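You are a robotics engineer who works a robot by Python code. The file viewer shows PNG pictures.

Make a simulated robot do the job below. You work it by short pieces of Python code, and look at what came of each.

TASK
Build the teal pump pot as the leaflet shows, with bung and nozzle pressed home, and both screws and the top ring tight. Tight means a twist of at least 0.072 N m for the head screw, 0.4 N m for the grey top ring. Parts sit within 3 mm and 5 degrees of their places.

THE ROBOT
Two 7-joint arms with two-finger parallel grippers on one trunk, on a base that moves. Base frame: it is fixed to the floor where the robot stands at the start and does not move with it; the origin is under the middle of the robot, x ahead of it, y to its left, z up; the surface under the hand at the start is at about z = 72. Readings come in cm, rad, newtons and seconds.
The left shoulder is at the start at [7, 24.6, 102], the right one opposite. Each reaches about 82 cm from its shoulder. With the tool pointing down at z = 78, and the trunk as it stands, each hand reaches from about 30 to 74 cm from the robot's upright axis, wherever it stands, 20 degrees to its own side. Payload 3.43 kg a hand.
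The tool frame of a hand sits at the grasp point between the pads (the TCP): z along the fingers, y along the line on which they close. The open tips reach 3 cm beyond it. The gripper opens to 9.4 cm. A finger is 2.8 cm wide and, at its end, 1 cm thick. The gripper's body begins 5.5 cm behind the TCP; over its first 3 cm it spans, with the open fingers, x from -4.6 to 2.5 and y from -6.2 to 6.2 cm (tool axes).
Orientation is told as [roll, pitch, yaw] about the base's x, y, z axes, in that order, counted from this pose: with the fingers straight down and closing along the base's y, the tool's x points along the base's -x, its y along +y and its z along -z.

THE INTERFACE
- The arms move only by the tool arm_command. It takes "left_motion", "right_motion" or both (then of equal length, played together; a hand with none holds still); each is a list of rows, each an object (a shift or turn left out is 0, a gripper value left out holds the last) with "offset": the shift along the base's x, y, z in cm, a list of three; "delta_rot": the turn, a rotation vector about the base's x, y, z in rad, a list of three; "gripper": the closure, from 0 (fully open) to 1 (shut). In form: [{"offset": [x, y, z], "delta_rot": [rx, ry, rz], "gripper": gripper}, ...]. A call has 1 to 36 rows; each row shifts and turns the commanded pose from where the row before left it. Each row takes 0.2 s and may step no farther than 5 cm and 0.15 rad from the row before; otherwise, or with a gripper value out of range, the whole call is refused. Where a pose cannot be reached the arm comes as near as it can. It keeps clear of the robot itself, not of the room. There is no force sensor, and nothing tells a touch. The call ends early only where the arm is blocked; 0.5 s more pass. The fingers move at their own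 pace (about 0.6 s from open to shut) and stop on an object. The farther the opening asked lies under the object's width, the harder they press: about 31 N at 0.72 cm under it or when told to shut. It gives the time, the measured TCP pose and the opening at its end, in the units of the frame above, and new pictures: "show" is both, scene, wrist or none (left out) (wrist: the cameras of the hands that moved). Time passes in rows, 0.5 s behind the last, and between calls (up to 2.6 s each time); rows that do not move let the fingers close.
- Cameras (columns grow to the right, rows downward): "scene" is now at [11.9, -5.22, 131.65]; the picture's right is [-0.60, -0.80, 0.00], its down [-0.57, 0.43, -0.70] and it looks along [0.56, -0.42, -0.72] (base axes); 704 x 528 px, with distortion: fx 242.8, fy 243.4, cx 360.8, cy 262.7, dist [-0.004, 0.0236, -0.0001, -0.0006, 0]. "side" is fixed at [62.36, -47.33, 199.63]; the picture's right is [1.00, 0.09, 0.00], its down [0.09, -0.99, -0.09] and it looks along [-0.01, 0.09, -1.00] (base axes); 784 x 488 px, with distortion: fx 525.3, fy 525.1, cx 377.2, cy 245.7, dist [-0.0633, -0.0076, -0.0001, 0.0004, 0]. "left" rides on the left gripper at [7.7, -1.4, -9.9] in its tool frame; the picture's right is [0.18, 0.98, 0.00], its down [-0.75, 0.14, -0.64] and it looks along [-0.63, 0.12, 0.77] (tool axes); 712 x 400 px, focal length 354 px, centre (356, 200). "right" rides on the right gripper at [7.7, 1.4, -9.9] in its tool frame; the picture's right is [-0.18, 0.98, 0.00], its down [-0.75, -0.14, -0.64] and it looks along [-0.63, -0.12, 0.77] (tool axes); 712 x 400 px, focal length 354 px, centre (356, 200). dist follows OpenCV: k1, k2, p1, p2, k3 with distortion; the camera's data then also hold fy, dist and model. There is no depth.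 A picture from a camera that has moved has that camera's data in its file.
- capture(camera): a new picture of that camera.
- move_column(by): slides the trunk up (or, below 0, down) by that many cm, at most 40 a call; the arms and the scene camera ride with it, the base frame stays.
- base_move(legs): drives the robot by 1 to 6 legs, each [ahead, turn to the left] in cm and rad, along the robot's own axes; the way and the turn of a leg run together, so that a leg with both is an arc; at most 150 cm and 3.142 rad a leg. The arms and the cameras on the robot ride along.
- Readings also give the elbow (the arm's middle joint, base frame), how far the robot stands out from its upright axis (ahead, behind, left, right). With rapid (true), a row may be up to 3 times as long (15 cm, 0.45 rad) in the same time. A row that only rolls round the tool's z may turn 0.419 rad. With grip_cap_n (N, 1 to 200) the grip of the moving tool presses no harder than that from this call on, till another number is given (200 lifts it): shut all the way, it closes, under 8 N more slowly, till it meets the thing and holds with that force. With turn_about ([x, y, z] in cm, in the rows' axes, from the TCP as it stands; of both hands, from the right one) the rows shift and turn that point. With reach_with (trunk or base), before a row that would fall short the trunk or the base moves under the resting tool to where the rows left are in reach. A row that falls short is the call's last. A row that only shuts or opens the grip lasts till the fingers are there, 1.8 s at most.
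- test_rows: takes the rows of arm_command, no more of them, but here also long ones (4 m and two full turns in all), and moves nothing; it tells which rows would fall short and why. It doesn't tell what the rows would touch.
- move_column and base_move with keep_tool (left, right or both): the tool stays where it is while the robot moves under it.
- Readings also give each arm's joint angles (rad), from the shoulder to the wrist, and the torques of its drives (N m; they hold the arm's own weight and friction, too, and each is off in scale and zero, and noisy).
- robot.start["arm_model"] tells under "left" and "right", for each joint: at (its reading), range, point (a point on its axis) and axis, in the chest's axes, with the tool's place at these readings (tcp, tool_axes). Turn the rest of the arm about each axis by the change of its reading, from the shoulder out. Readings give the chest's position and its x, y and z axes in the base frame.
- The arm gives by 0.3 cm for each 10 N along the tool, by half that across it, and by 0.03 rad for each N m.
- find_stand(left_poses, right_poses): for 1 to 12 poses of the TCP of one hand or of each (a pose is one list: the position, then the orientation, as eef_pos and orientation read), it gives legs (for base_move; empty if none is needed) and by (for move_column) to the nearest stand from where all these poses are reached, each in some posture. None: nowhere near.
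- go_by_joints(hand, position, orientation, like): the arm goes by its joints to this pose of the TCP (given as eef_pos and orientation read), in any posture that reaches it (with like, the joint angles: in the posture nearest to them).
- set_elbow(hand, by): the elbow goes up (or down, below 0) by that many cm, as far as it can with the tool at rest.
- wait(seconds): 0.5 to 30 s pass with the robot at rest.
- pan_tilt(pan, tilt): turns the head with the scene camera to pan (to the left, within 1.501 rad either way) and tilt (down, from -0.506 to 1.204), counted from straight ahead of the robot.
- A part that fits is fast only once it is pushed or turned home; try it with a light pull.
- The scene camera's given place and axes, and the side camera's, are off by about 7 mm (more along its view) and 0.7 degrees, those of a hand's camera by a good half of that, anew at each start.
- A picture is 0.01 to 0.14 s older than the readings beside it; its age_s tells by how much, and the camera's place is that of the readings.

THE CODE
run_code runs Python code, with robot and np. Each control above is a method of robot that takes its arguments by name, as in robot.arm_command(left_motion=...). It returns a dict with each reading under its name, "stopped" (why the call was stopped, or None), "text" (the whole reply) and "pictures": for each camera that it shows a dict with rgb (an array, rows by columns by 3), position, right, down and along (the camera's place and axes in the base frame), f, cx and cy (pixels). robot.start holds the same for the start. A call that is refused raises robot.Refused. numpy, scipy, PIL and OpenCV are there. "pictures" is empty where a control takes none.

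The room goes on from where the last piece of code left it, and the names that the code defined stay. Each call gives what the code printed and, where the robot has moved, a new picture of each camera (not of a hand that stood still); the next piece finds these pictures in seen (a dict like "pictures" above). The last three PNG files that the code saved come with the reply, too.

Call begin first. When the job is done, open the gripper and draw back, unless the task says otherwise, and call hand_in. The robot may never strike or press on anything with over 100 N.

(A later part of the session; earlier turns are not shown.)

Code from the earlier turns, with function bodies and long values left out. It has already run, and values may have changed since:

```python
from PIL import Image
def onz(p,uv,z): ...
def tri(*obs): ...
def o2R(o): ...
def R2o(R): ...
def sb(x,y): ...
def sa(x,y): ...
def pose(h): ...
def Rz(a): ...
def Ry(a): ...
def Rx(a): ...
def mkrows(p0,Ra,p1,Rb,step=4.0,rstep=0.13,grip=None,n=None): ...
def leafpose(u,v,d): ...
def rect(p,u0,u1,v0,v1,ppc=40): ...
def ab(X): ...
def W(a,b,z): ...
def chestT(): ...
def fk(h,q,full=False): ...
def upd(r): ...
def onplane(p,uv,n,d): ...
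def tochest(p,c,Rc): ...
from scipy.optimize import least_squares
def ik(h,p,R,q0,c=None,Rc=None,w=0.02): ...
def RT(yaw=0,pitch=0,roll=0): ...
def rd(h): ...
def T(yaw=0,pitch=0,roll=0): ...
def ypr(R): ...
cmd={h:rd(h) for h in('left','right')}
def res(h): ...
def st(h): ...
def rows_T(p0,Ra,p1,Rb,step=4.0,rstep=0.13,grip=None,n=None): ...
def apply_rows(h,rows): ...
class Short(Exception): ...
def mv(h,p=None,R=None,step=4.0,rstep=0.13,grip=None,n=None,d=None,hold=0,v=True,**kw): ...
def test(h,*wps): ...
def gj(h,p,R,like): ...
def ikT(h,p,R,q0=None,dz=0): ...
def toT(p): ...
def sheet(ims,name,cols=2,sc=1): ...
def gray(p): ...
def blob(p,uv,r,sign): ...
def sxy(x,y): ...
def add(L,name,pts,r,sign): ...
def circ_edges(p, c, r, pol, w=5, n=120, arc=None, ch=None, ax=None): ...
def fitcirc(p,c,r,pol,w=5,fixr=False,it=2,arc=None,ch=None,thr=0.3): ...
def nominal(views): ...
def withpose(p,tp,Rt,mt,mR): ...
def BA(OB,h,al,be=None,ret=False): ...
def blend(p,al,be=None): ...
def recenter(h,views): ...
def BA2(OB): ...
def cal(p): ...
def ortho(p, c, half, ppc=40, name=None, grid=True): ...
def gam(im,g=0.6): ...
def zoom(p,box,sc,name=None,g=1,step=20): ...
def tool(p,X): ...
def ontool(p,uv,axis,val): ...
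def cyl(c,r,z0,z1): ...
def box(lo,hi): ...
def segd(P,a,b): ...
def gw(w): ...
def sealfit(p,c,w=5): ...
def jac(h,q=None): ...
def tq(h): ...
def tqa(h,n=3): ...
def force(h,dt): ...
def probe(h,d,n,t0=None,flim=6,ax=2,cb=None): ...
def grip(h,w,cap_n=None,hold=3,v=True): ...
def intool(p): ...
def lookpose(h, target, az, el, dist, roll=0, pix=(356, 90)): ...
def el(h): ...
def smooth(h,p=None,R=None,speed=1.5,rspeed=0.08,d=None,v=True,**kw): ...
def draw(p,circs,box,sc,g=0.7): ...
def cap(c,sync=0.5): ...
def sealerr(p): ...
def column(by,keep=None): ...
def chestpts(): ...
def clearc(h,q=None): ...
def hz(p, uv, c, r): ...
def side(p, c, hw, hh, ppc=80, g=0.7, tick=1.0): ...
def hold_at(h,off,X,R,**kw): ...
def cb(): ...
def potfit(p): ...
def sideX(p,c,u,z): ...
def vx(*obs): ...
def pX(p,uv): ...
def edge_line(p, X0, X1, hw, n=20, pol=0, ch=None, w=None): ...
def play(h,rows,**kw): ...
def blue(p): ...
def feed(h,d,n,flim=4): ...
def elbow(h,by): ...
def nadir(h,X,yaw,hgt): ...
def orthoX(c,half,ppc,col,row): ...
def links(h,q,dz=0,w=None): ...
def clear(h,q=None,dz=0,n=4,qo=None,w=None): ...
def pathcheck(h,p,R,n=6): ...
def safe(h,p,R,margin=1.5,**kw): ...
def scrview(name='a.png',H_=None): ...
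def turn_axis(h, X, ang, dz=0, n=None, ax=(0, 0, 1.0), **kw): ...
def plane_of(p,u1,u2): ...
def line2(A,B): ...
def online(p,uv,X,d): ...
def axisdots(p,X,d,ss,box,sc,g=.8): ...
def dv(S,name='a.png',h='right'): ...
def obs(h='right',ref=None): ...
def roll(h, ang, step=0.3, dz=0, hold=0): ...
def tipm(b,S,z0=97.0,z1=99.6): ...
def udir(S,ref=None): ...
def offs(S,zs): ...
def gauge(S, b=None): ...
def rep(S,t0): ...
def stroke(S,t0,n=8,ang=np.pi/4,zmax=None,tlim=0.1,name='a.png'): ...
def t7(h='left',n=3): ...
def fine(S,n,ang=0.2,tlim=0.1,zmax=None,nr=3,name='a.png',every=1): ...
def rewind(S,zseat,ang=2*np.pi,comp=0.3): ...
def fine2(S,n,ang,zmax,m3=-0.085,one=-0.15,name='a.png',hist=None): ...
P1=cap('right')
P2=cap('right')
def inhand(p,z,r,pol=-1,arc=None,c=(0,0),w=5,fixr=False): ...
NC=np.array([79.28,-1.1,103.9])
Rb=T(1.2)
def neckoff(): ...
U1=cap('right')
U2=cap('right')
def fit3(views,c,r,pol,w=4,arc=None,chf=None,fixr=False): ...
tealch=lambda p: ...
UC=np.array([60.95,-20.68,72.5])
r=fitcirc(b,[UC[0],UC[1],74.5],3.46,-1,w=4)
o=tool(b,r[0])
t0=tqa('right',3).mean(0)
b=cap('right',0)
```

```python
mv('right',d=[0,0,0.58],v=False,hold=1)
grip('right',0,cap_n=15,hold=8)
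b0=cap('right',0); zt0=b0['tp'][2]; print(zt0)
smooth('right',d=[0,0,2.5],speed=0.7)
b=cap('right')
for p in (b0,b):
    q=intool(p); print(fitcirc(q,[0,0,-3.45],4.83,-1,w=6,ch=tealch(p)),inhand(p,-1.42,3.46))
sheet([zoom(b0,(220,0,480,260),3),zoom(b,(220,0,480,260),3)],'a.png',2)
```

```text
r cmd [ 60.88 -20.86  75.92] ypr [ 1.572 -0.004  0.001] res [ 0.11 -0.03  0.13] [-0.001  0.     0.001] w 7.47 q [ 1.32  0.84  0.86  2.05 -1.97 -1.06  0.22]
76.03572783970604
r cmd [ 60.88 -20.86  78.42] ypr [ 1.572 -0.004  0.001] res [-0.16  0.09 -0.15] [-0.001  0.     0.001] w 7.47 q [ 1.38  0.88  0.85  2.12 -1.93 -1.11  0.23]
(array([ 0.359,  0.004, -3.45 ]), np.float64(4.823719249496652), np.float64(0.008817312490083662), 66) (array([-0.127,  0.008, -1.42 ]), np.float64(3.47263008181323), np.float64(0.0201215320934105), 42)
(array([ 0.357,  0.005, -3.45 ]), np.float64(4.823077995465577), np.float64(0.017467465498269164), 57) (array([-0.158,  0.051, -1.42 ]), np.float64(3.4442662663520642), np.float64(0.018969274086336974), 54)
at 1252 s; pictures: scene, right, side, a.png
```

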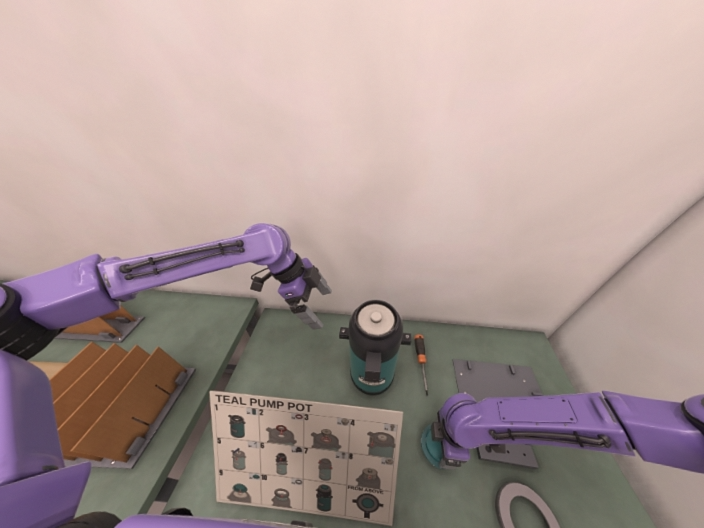

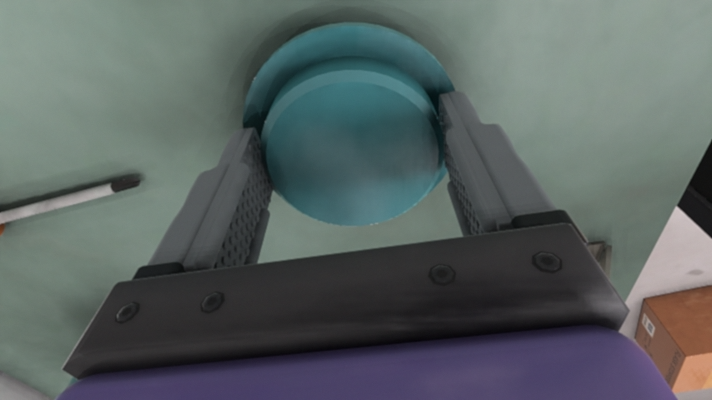

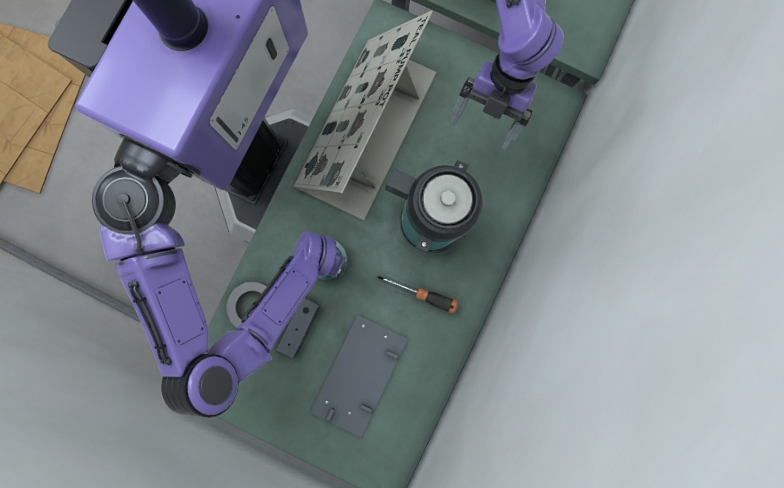

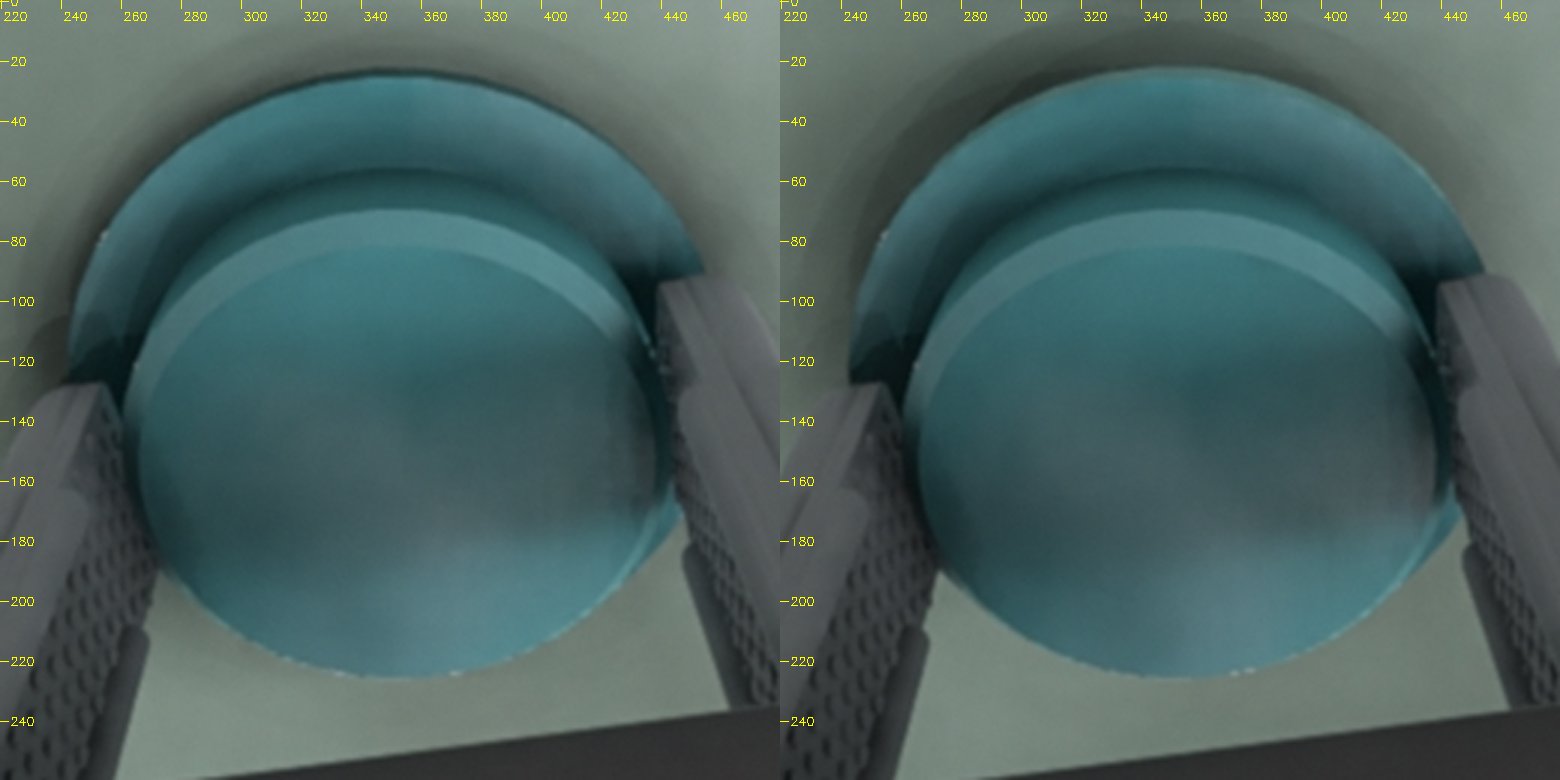

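```python
uo=np.array([-0.36,0,3.95]); NCr=np.array([79.33,-1.22,103.9])
smooth('right',d=[2,-5,8],speed=3)
safe('right',(72,-25,104),T(1.4))
safe('right',(76,-16,112),T(1.3))
safe('right',NCr+[0,0,3.2]-Rb@uo,Rb)
b=cap('right',0.8)
smooth('right',NCr+[0,0,1.2]-Rb@uo,Rb,speed=1)
a=cap('left',0); b=cap('right')
r=fitcirc(b,NCr,5.14,1,w=5,fixr=True,arc=(-2.9,-1.0)); print(r, tool(b,r[0]))
sheet([side(a,NC+[0,0,0.5],7,3.5,70),draw(b,[(r[0],5.14,(255,0,0))],(220,0,480,160),4,g=.7)],'a.png',1)
```

```text
r cmd [ 62.83 -25.88  86.39] ypr [ 1.572 -0.003  0.001] res [-0.06  0.11  0.19] [0.002 0.    0.001] w 7.47 q [ 1.63  1.18  0.85  2.29 -1.69 -1.25 -0.01]
r cmd [ 72. -25. 104.] ypr [1.4 0.  0. ] res [-0.15 -0.01  0.21] [ 0.003 -0.001 -0.005] w 7.47 q [ 2.06  1.11  1.02  2.17 -0.96 -1.63  0.08]
   path ((12.0, 'upper', 'rwall'), 0.17, 0.0) now [(13.2, 'upper', 'rwall'), (14.4, 'fore', 'rwall')] [ 51.2 -50.6 129.4]
r cmd [ 76. -16. 112.] ypr [1.3 0.  0. ] res [-0.04 -0.03  0.2 ] [-0.005  0.002 -0.004] w 7.47 q [ 2.14  0.74  1.12  1.93 -0.68 -1.68  0.27]
   path ((10.3, 'f1', 'pot'), 1.0, 0.0) now [(10.4, 'f1', 'pot'), (10.8, 'f2', 'pot')] [ 57.2 -43.2 135.8]
r cmd [ 79.2   -1.56 111.05] ypr [1.2 0.  0. ] res [ 0.02 -0.06  0.11] [0.001 0.002 0.001] w 7.47 q [ 2.04  0.24  1.18  1.54 -0.62 -1.6   0.43]
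   path ((3.7, 'f2', 'pot'), 1.0, 0.0) now [(3.7, 'f2', 'pot'), (3.8, 'f1', 'pot')] [ 63.2 -30.3 136.6]
r cmd [ 79.2   -1.56 109.05] ypr [ 1.2  0.  -0. ] res [ 0.    0.2  -0.18] [-0.002  0.003 -0.005] w 7.47 q [ 2.01  0.23  1.15  1.55 -0.66 -1.55  0.42]
(array([ 79.432,  -1.192, 103.9  ]), 5.14, np.float64(0.01454019391258532), 112) [-0.383 -0.105  5.005]
at 1259 s; pictures: scene, right, side, a.png
```

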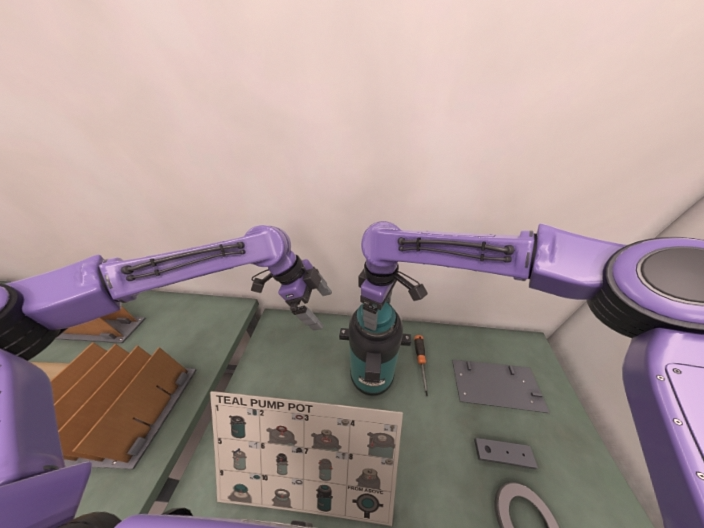

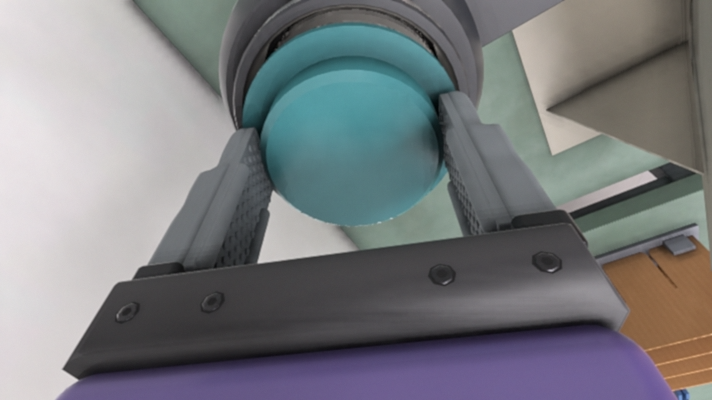

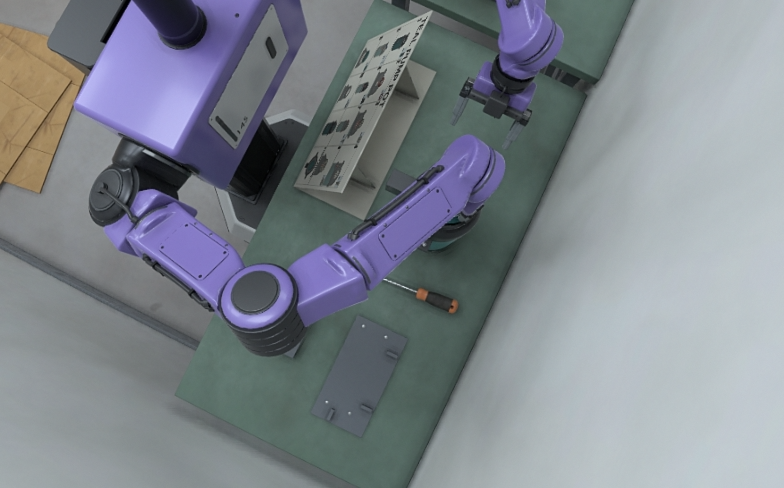

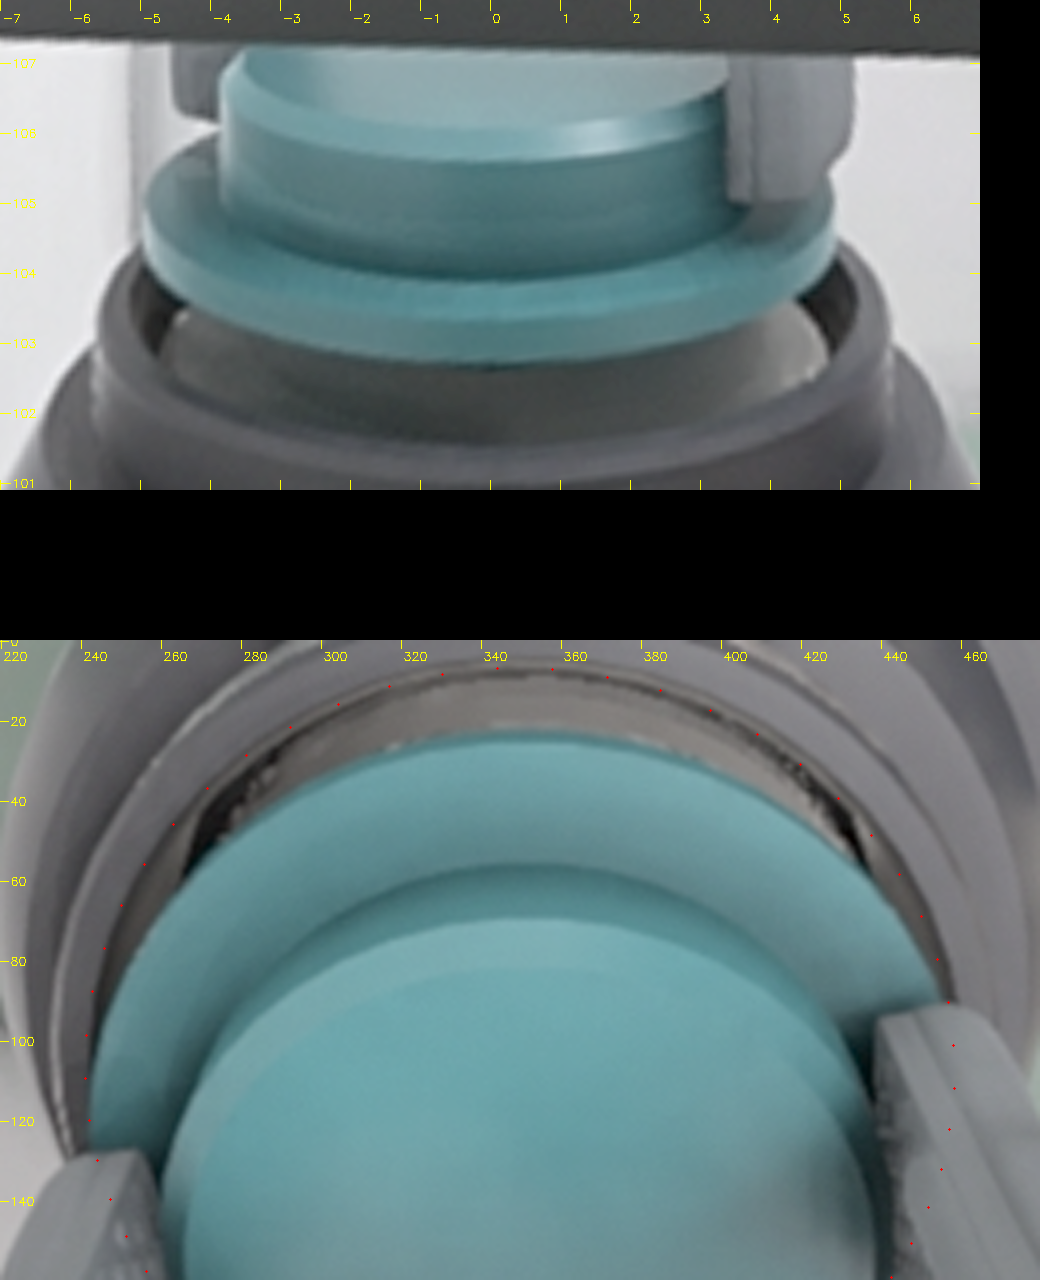

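```python
def neckoff():
    b=cap('right',0); r=fitcirc(b,NCr,5.55,0,w=3,fixr=True,arc=(-3.3,-0.5)); r2=fitcirc(b,NCr,5.14,1,w=3,fixr=True,arc=(-3.3,-0.5)); return np.round(tool(b,r[0]),2),np.round(tool(b,r2[0]),2)
print(neckoff())
t0=tqa('right',3).mean(0)
F=probe('right',[0,0,-0.15],14,t0=t0,flim=4,cb=neckoff)
a=cap('left',0); b=cap('right',0)
sheet([side(a,NC+[0,0,0.5],7,3.5,70),zoom(b,(220,0,480,200),4,g=.7)],'a.png',1)
```

```text
(array([-0.28, -0.08,  4.98]), array([-0.39, -0.08,  4.98]))
[ 79.2   -1.52 108.82] res [-0.04  0.11  0.04] F [ 0.8  0.5 -0.7] [-0.24 -0.18 -0.04 -0.31 -0.08  0.05  0.02] (array([-0.23, -0.06,  4.98]), array([-0.25, -0.  ,  4.98]))
[ 79.2   -1.52 108.67] res [0.04 0.08 0.08] F [ 0.8  0.4 -0.5] [-0.09 -0.17 -0.08 -0.23 -0.1   0.04 -0.06] (array([-0.2 , -0.03,  4.85]), array([-0.23,  0.01,  4.85]))
[ 79.2   -1.52 108.52] res [0.22 0.16 0.02] F [ 0.6  0.5 -1. ] [-0.25 -0.3  -0.26 -0.05 -0.08  0.05 -0.04] (array([-0.15,  0.03,  4.65]), array([-0.21,  0.04,  4.65]))
[ 79.2   -1.52 108.37] res [-0.01  0.11 -0.05] F [ 0.2  0.  -0.5] [-0.27  0.22 -0.04  0.17 -0.04  0.03 -0.05] (array([-0.26, -0.07,  4.43]), array([-0.28, -0.01,  4.43]))
[ 79.2   -1.52 108.22] res [ 0.03  0.03 -0.06] F [-0.2 -0.2 -0.4] [-0.21  0.53 -0.1   0.55 -0.03  0.06  0.04] (array([-0.3 , -0.02,  4.21]), array([-0.36, -0.03,  4.21]))
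[ 79.2   -1.52 108.07] res [-0.05  0.   -0.13] F [ 0.   0.5 -0.9] [-0.3  -0.46 -0.1   0.42 -0.05  0.05  0.02] (array([-0.36, -0.07,  4.1 ]), array([-0.36, -0.01,  4.1 ]))
[ 79.2   -1.52 107.92] res [ 0.01  0.13 -0.15] F [ 0.4  0.6 -1. ] [-0.44 -0.13  0.08  0.29 -0.09  0.08 -0.02] (array([-0.34, -0.06,  3.87]), array([-0.34,  0.01,  3.87]))
[ 79.2   -1.52 107.77] res [-0.06  0.06 -0.14] F [ 0.   0.5 -0.7] [-0.27 -0.49  0.    0.11 -0.    0.03 -0.04] (array([-0.34, -0.14,  3.82]), array([-0.36, -0.08,  3.82]))
[ 79.2   -1.52 107.62] res [-0.    0.12  0.06] F [ 0.1  0.4 -0.8] [-0.3  -0.22 -0.02  0.33 -0.03  0.07 -0.02] (array([-0.26, -0.08,  3.77]), array([-0.34, -0.07,  3.77]))
[ 79.2   -1.52 107.47] res [0.   0.13 0.  ] F [ 0.5  0.7 -0.4] [-0.11 -0.41  0.19 -0.01 -0.1   0.04 -0.02] (array([-0.24, -0.05,  3.56]), array([-0.31, -0.05,  3.56]))
[ 79.2   -1.52 107.32] res [-0.07  0.06  0.03] F [-0.2 -0.2 -0.5] [-0.36  0.52 -0.05  0.68 -0.04  0.06 -0.01] (array([-0.25, -0.12,  3.43]), array([-0.33, -0.12,  3.43]))
[ 79.2   -1.52 107.17] res [-0.06  0.05  0.17] F [ 0.1 -0.9 -1.8] [-0.9   0.5  -0.6   0.61 -0.16 -0.11  0.01] (array([-0.25, -0.11,  3.42]), array([-0.33, -0.12,  3.42]))
[ 79.2   -1.52 107.02] res [-0.11  0.    0.28] F [ 0.4 -1.  -4. ] [-1.63  0.34 -1.54  0.79 -0.19 -0.1  -0.01] (array([-0.37, -0.14,  3.36]), array([-0.36, -0.08,  3.36]))
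at 1267 s; pictures: scene, right, side, a.png
```

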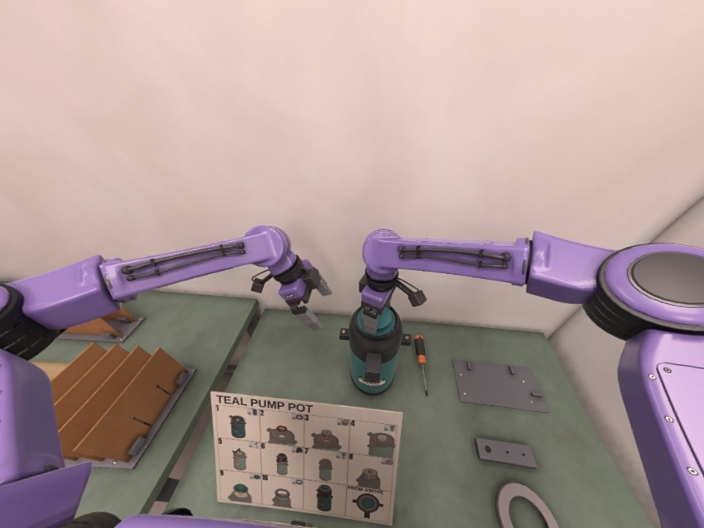

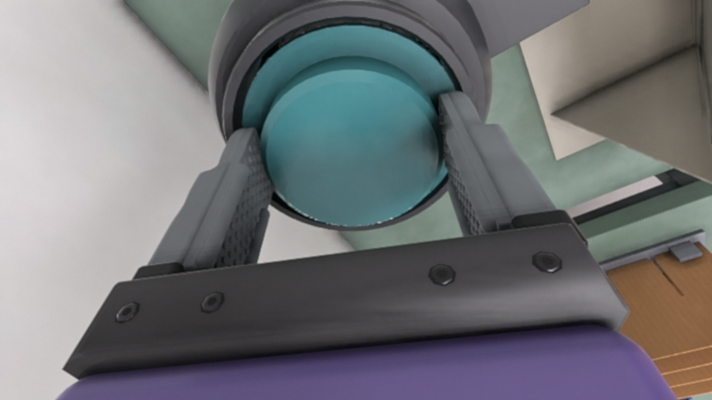

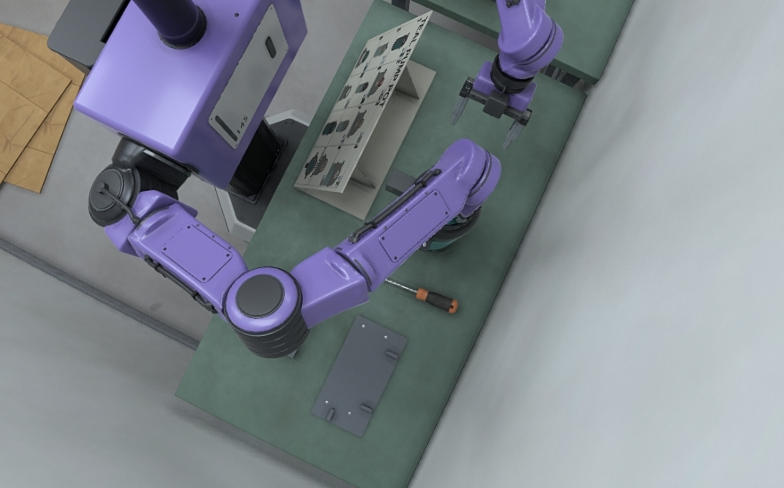

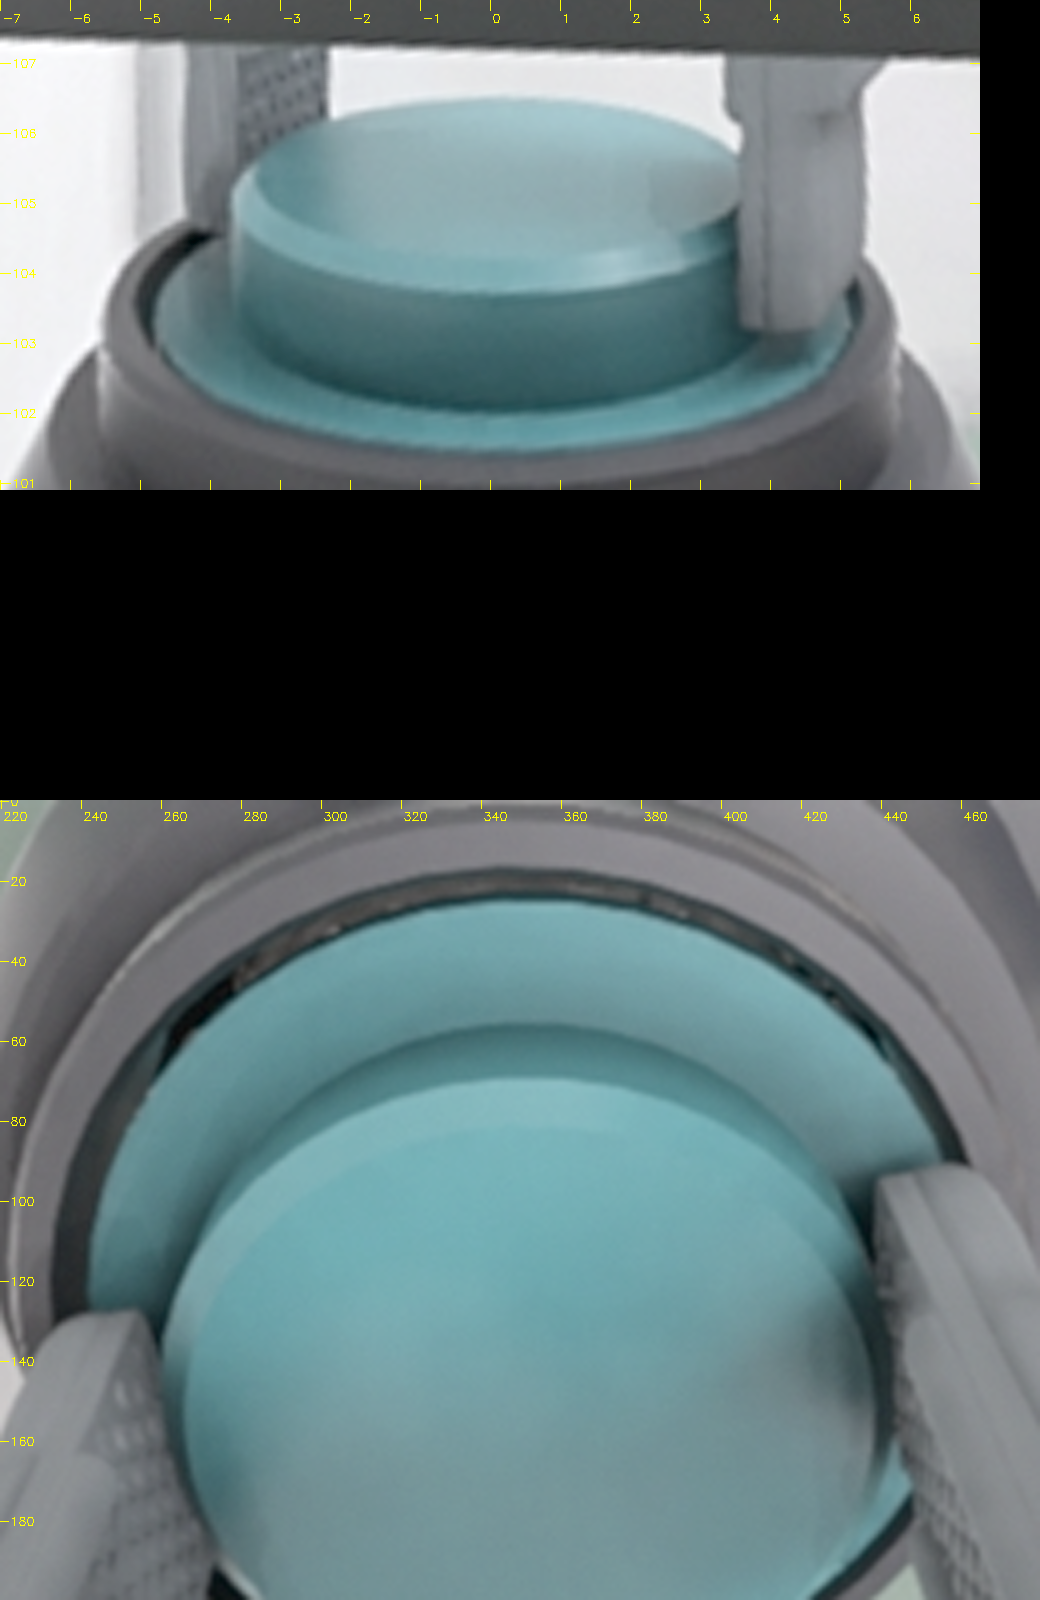

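```python
mv('right',d=[0,0,0.45],v=False)
mv('right',d=Rb@[0,-0.07,0],v=False,hold=1); print(neckoff())
mv('right',d=[0,0,-0.25],v=False,hold=1); print(neckoff())
grip('right',8.4,hold=5)
smooth('right',d=[0,0,3],speed=1)
grip('right',9.4,cap_n=200)
smooth('right',d=Rb@[1.5,0,-2],speed=2)
b=cap('right'); a=cap('left',0)
r1=fitcirc(b,NCr,5.14,1,w=4); r2=fitcirc(b,NCr,4.83,-1,w=3,ch=tealch(b)); print(r1,r2)
sheet([draw(b,[(r1[0],r1[1],(255,0,0)),(r2[0],r2[1],(0,255,0))],(230,0,470,220),4,g=.8),side(a,NC+[0,0,0.5],7,3.5,65)],'a.png',2)
```

```text
(array([-0.39, -0.  ,  3.61]), array([-0.4 ,  0.07,  3.61]))
(array([-0.3 ,  0.07,  3.45]), array([-0.38,  0.06,  3.45]))
r cmd [ 79.27  -1.55 107.22] ypr [1.197 0.002 0.001] res [ 0.13  0.08 -0.13] [-0.    -0.    -0.002] w 8.43 q [ 1.98  0.24  1.14  1.56 -0.71 -1.52  0.42]
r cmd [ 79.27  -1.55 110.22] ypr [1.197 0.002 0.001] res [-0.05 -0.12  0.03] [-0.    -0.    -0.002] w 8.43 q [ 2.04  0.24  1.16  1.55 -0.64 -1.57  0.42]
r cmd [ 79.27  -1.55 110.22] ypr [1.197 0.002 0.001] res [-0.04 -0.1   0.02] [-0.    -0.    -0.002] w 9.38 q [ 2.04  0.24  1.16  1.55 -0.64 -1.57  0.42]
r cmd [ 78.72  -2.94 112.22] ypr [1.197 0.002 0.001] res [ 0.08 -0.    0.04] [-0.    -0.003 -0.002] w 9.38 q [ 2.07  0.3   1.18  1.6  -0.61 -1.61  0.44]
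(array([ 79.424,  -1.187, 103.9  ]), np.float64(5.145762189477245), np.float64(0.005253124393305164), 120) (array([ 79.473,  -1.236, 103.9  ]), np.float64(4.858290403676024), np.float64(0.010630015863610787), 120)
at 1274 s; pictures: scene, right, side, a.png
```

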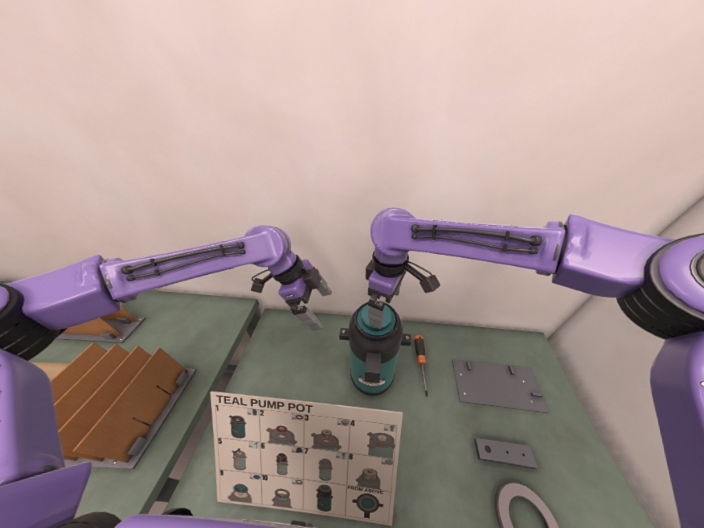

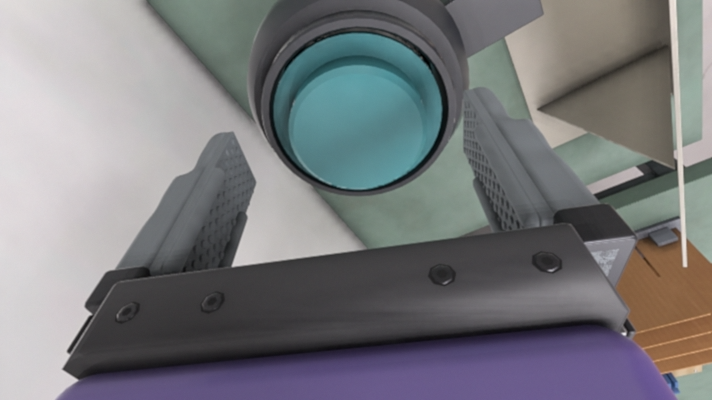

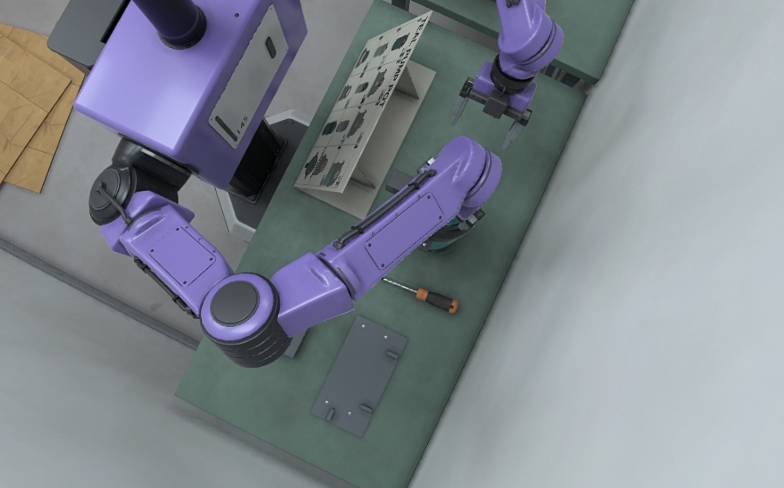

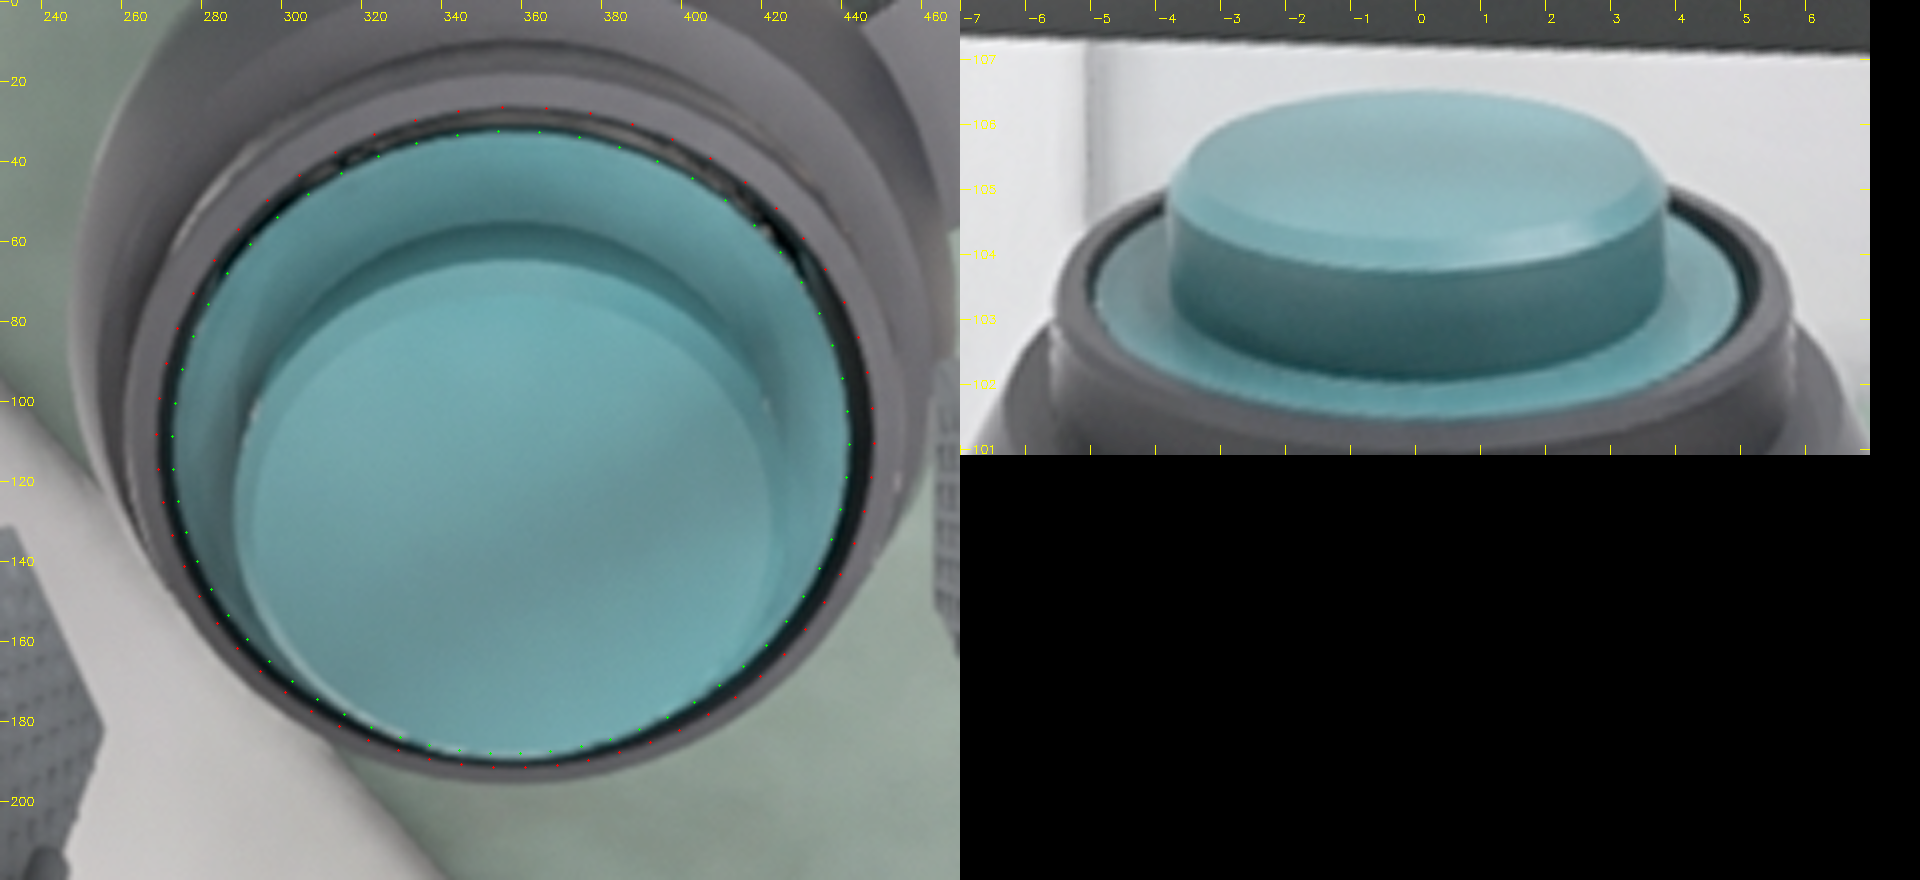

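```python
safe('right',(76,-20,110),T(1.3))
safe('right',(62,-38,93),T(1.57))
print(el('right'))
safe('right',(52,-41,84),T(1.57))
G1=cap('right')
safe('right',(52.5,-49,78.5),T(1.57,-0.3))
G2=cap('right')
sheet([gam(G1['rgb'],.9),gam(G2['rgb'],.9)],'a.png',1)
Image.fromarray(side(G2,(49.6,-38.4,73),7.5,6,80)).save('b.png')
```

```text
r cmd [ 76. -20. 110.] ypr [ 1.3  0.  -0. ] res [-0.07  0.16  0.12] [ 0.005 -0.     0.001] w 9.38 q [ 2.13  0.86  1.08  1.98 -0.76 -1.66  0.2 ]
   path ((4.5, 'f1', 'pot'), 0.17, 0.0) now [(12.3, 'f1', 'pot'), (13.1, 'f2', 'pot')] [ 55.6 -46.3 134.1]
r cmd [ 62. -38.  93.] ypr [1.57 0.   0.  ] res [ 0.04  0.2  -0.06] [0.001 0.001 0.006] w 9.38 q [ 1.91  1.77  0.82  2.34 -1.45 -1.57 -0.48]
   path ((9.0, 'upper', 'rwall'), 0.83, 0.0) now [(9.3, 'upper', 'rwall'), (10.5, 'fore', 'rwall')] [ 34.4 -54.7 121.5]
[ 34.4 -54.7 121.5]
r cmd [ 52. -41.  84.] ypr [1.57 0.   0.  ] res [-0.14  0.12  0.1 ] [0.001 0.    0.004] w 9.38 q [ 1.73  2.08  0.63  2.35 -1.89 -1.29 -0.74]
   path ((8.5, 'f1', 'table'), 1.0, 0.0) now [(8.6, 'f1', 'table'), (8.6, 'f2', 'table')] [ 25.2 -52.1 120.1]
r cmd [ 52.5 -49.   78.5] ypr [ 1.57 -0.3  -0.  ] res [ 0.13 -0.   -0.08] [-0.002  0.    -0.003] w 9.38 q [ 1.9   2.04  0.52  1.84 -1.32 -1.09 -1.48]
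   path ((3.1, 'f1', 'table'), 1.0, 0.0) now [(3.1, 'f1', 'table'), (3.1, 'f2', 'table')] [ 27.  -52.4 118.1]
at 1280 s; pictures: scene, right, side, a.png, b.png
```

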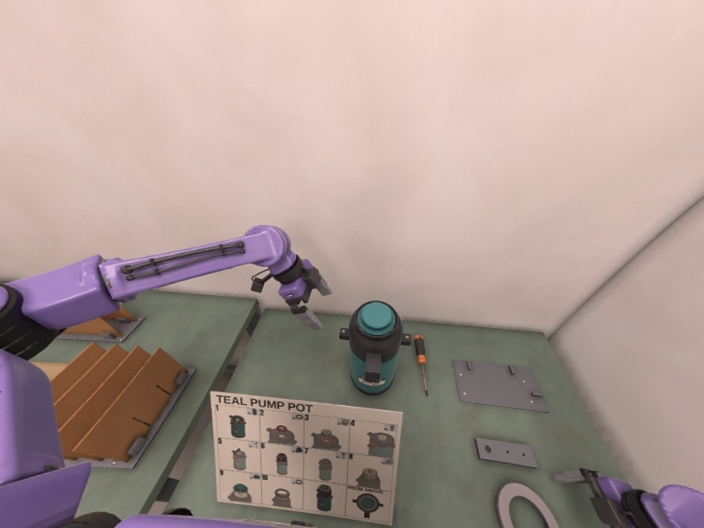

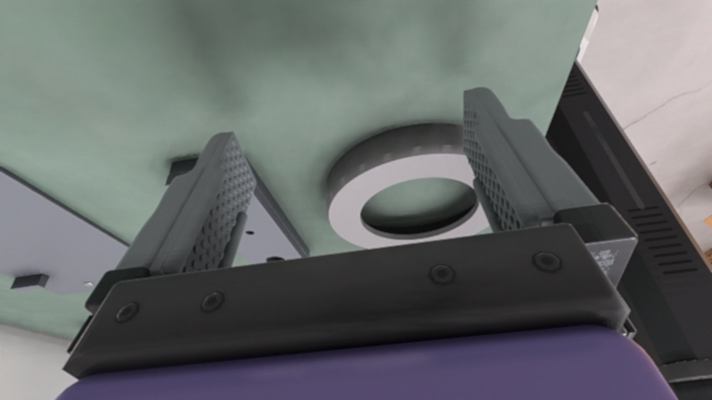

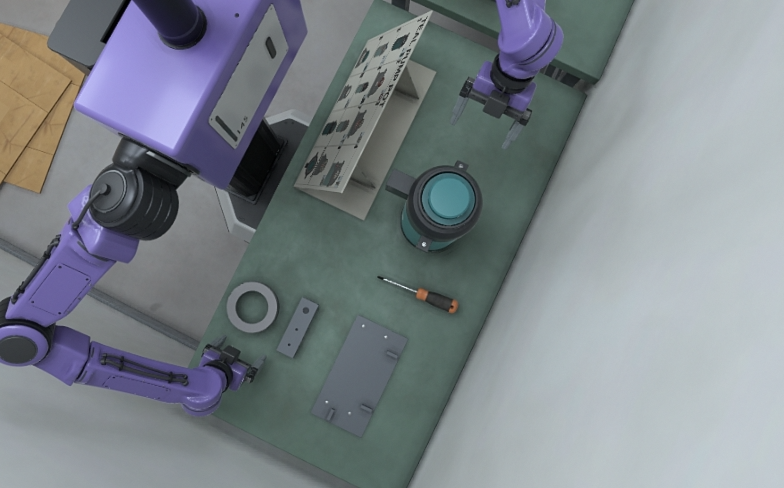

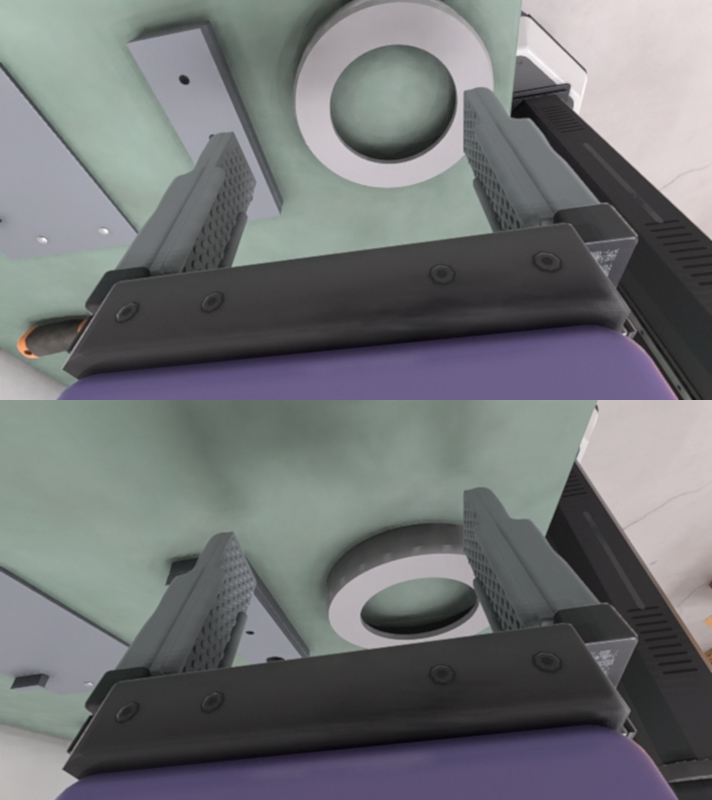

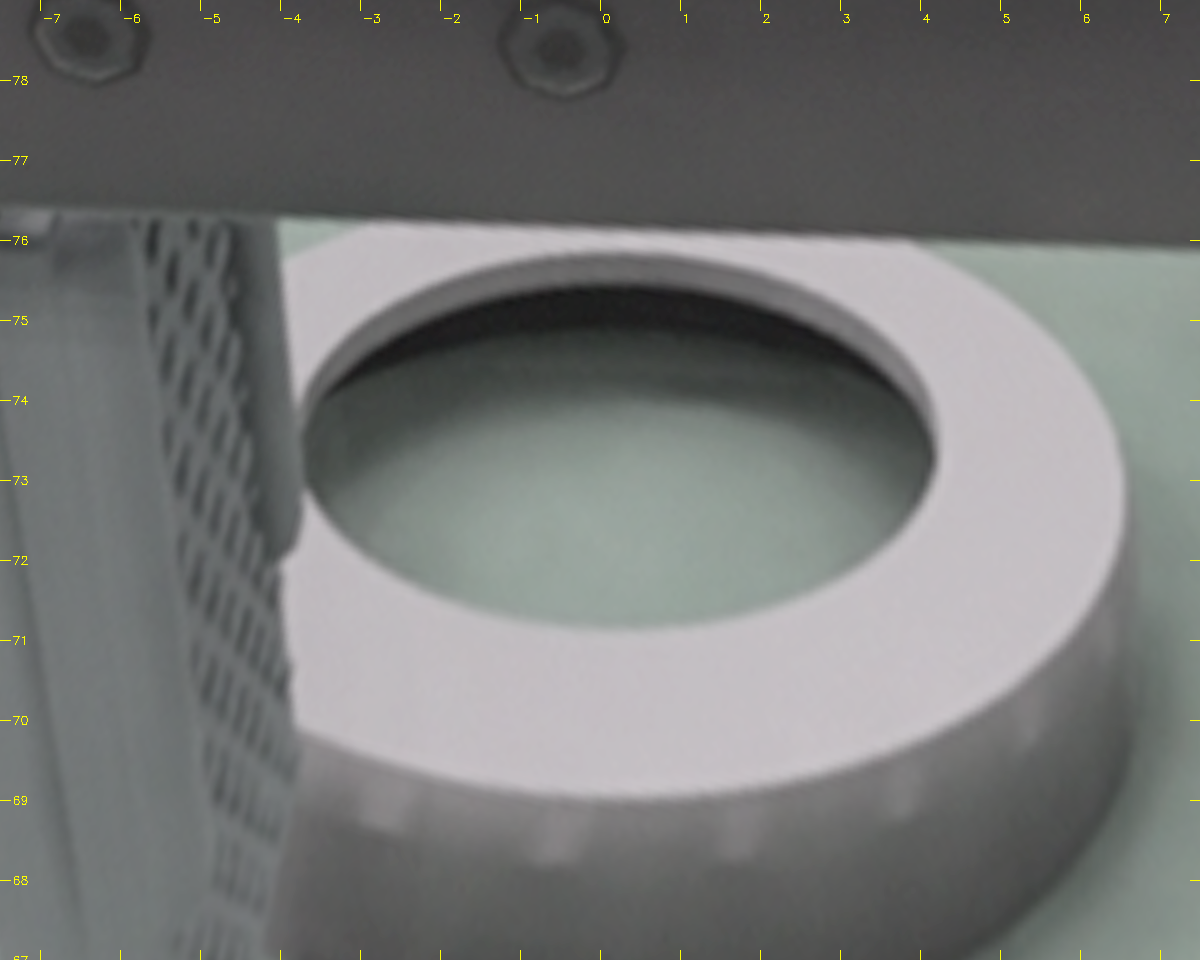

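```python
pink=lambda p:p['rgb'][...,0].astype('f4')*2-p['rgb'][...,1]
V=[G1,G2,P2]
ri=fit3(V,[49.8,-38.5,74.0],3.9,1,w=6,chf=pink); print('inner',ri)
ro=fit3(V,ri[0],6.1,-1,w=5,chf=pink); print('outer',ro)
c=ri[0]
for p in (G1,G2): print(fitcirc(p,[c[0],c[1],72.0],6.3,1,w=6,arc=(-2.2,-0.6),fixr=False))
sheet([draw(p,[(c,ri[1],(255,0,0)),(c,ro[1],(0,255,0)),([c[0],c[1],72],6.25,(0,0,255)),(c-[0,0,.4],ri[1],(255,255,0))],bx,4,g=.7) for p,bx in ((G1,(280,0,500,200)),(G2,(310,100,510,260)))],'a.png',2)
```

```text
inner (array([ 49.8 , -38.38,  73.94]), 3.95, 0.011)
outer (array([ 49.79, -38.37,  73.94]), 6.06, 0.015)
(array([ 50.225, -38.904,  72.   ]), np.float64(5.842564342088068), np.float64(0.01283512889620031), 40)
(array([ 49.823, -38.624,  72.   ]), np.float64(6.177640368691763), np.float64(0.004754027098267777), 110)
at 1280 s; pictures: a.png
```

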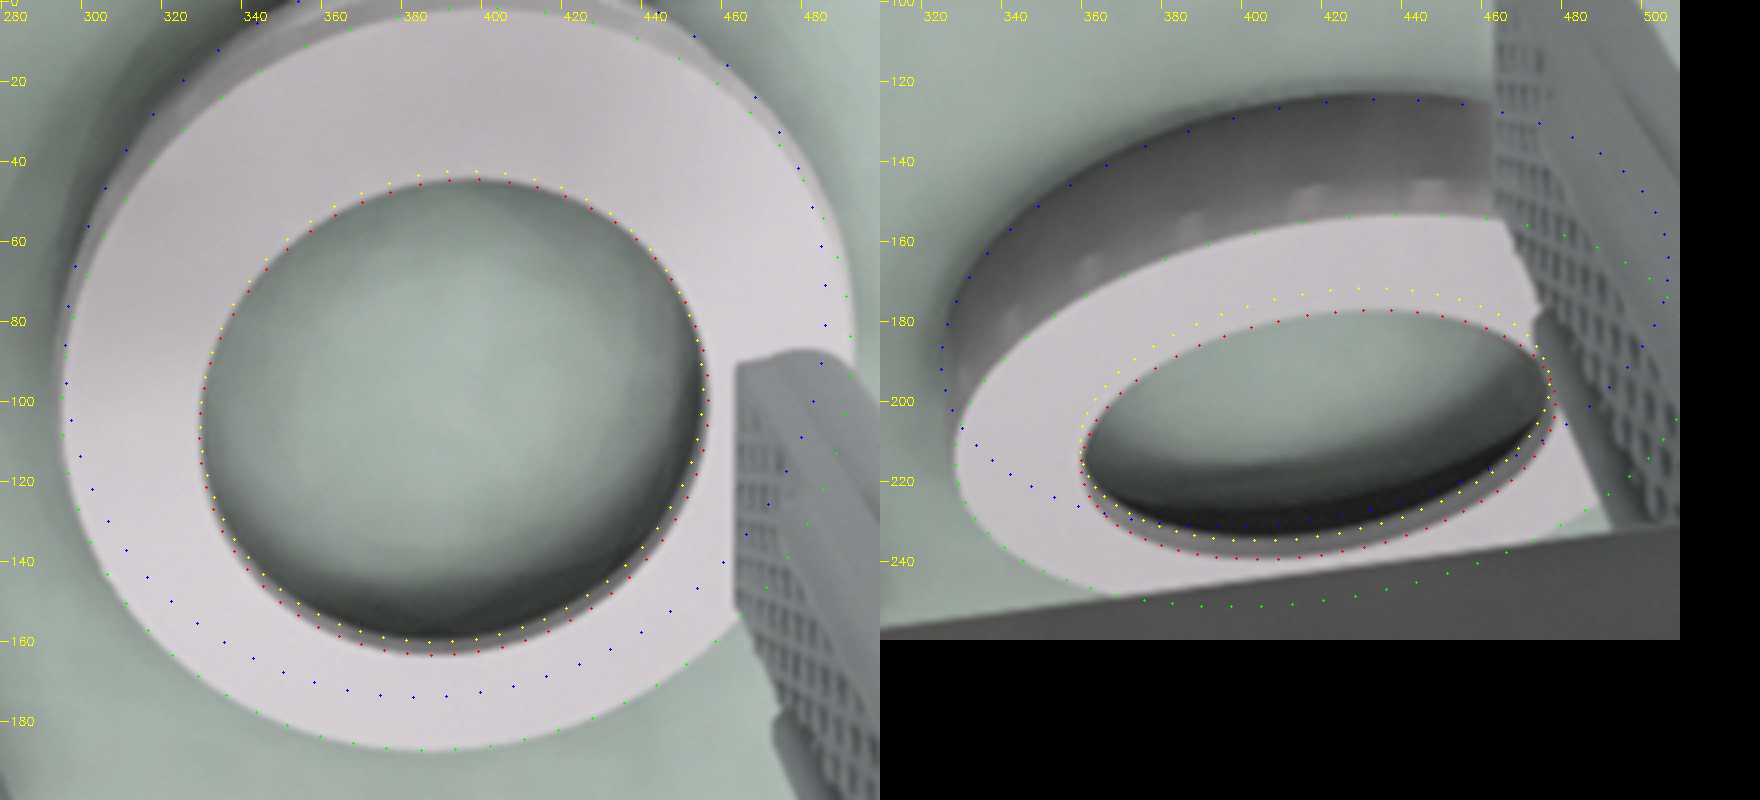

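```python
GC=np.array([49.8,-38.38,73.94])
safe('right',(51,-44,83),T(1.57,-0.1))
grip('right',4.4)
safe('right',(GC[0],GC[1],80),T(1.57))
b=cap('right',0.8)
r=fitcirc(b,GC,3.95,1,w=5,ch=pink(b)); o=tool(b,r[0]); print(r,o)
smooth('right',d=T(1.57)@[o[0],o[1],0]+[0,0,76.15-cmd['right'][0][2]],speed=1)
b=cap('right',0)
r=fitcirc(b,GC,3.95,1,w=5,ch=pink(b)); o=tool(b,r[0]); print(r,o)
Image.fromarray(zoom(b,(190,0,510,260),4,g=.8)).save('a.png')
```

```text
r cmd [ 51. -44.  83.] ypr [ 1.57 -0.1  -0.  ] res [-0.04  0.06  0.29] [ 0.005 -0.    -0.001] w 9.38 q [ 1.68  2.15  0.71  2.24 -1.72 -1.19 -1.02]
   path ((3.8, 'f1', 'table'), 0.17, 0.0) now [(7.7, 'f2', 'table'), (7.7, 'f1', 'table')] [ 23.3 -51.4 120.5]
r cmd [ 51. -44.  83.] ypr [ 1.57 -0.1  -0.  ] res [-0.05  0.05  0.26] [ 0.004 -0.    -0.001] w 4.45 q [ 1.68  2.15  0.7   2.24 -1.72 -1.19 -1.02]
r cmd [ 49.8  -38.38  80.  ] ypr [1.57 0.   0.  ] res [-0.21 -0.11  0.14] [ 0.     0.003 -0.002] w 4.45 q [ 1.8   2.01  0.39  2.31 -2.09 -1.17 -0.62]
   path ((4.5, 'f1', 'table'), 1.0, 0.0) now [(4.8, 'f2', 'table'), (4.8, 'f1', 'table')] [ 26.6 -52.8 119.3]
(array([ 49.741, -38.467,  73.94 ]), np.float64(3.9523861898645194), np.float64(0.00501328696097314), 93) [-0.105 -0.037  6.19 ]
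r cmd [ 49.77 -38.45  76.15] ypr [ 1.568 -0.001  0.003] res [-0.03  0.14 -0.02] [0.001 0.001 0.   ] w 4.45 q [ 2.03  1.91  0.08  2.18 -2.18 -1.06 -0.56]
(array([ 49.809, -38.431,  73.94 ]), np.float64(3.981699295300452), np.float64(0.0043557748350420145), 80) [ 0.171 -0.002  2.219]
at 1285 s; pictures: scene, right, side, a.png
```

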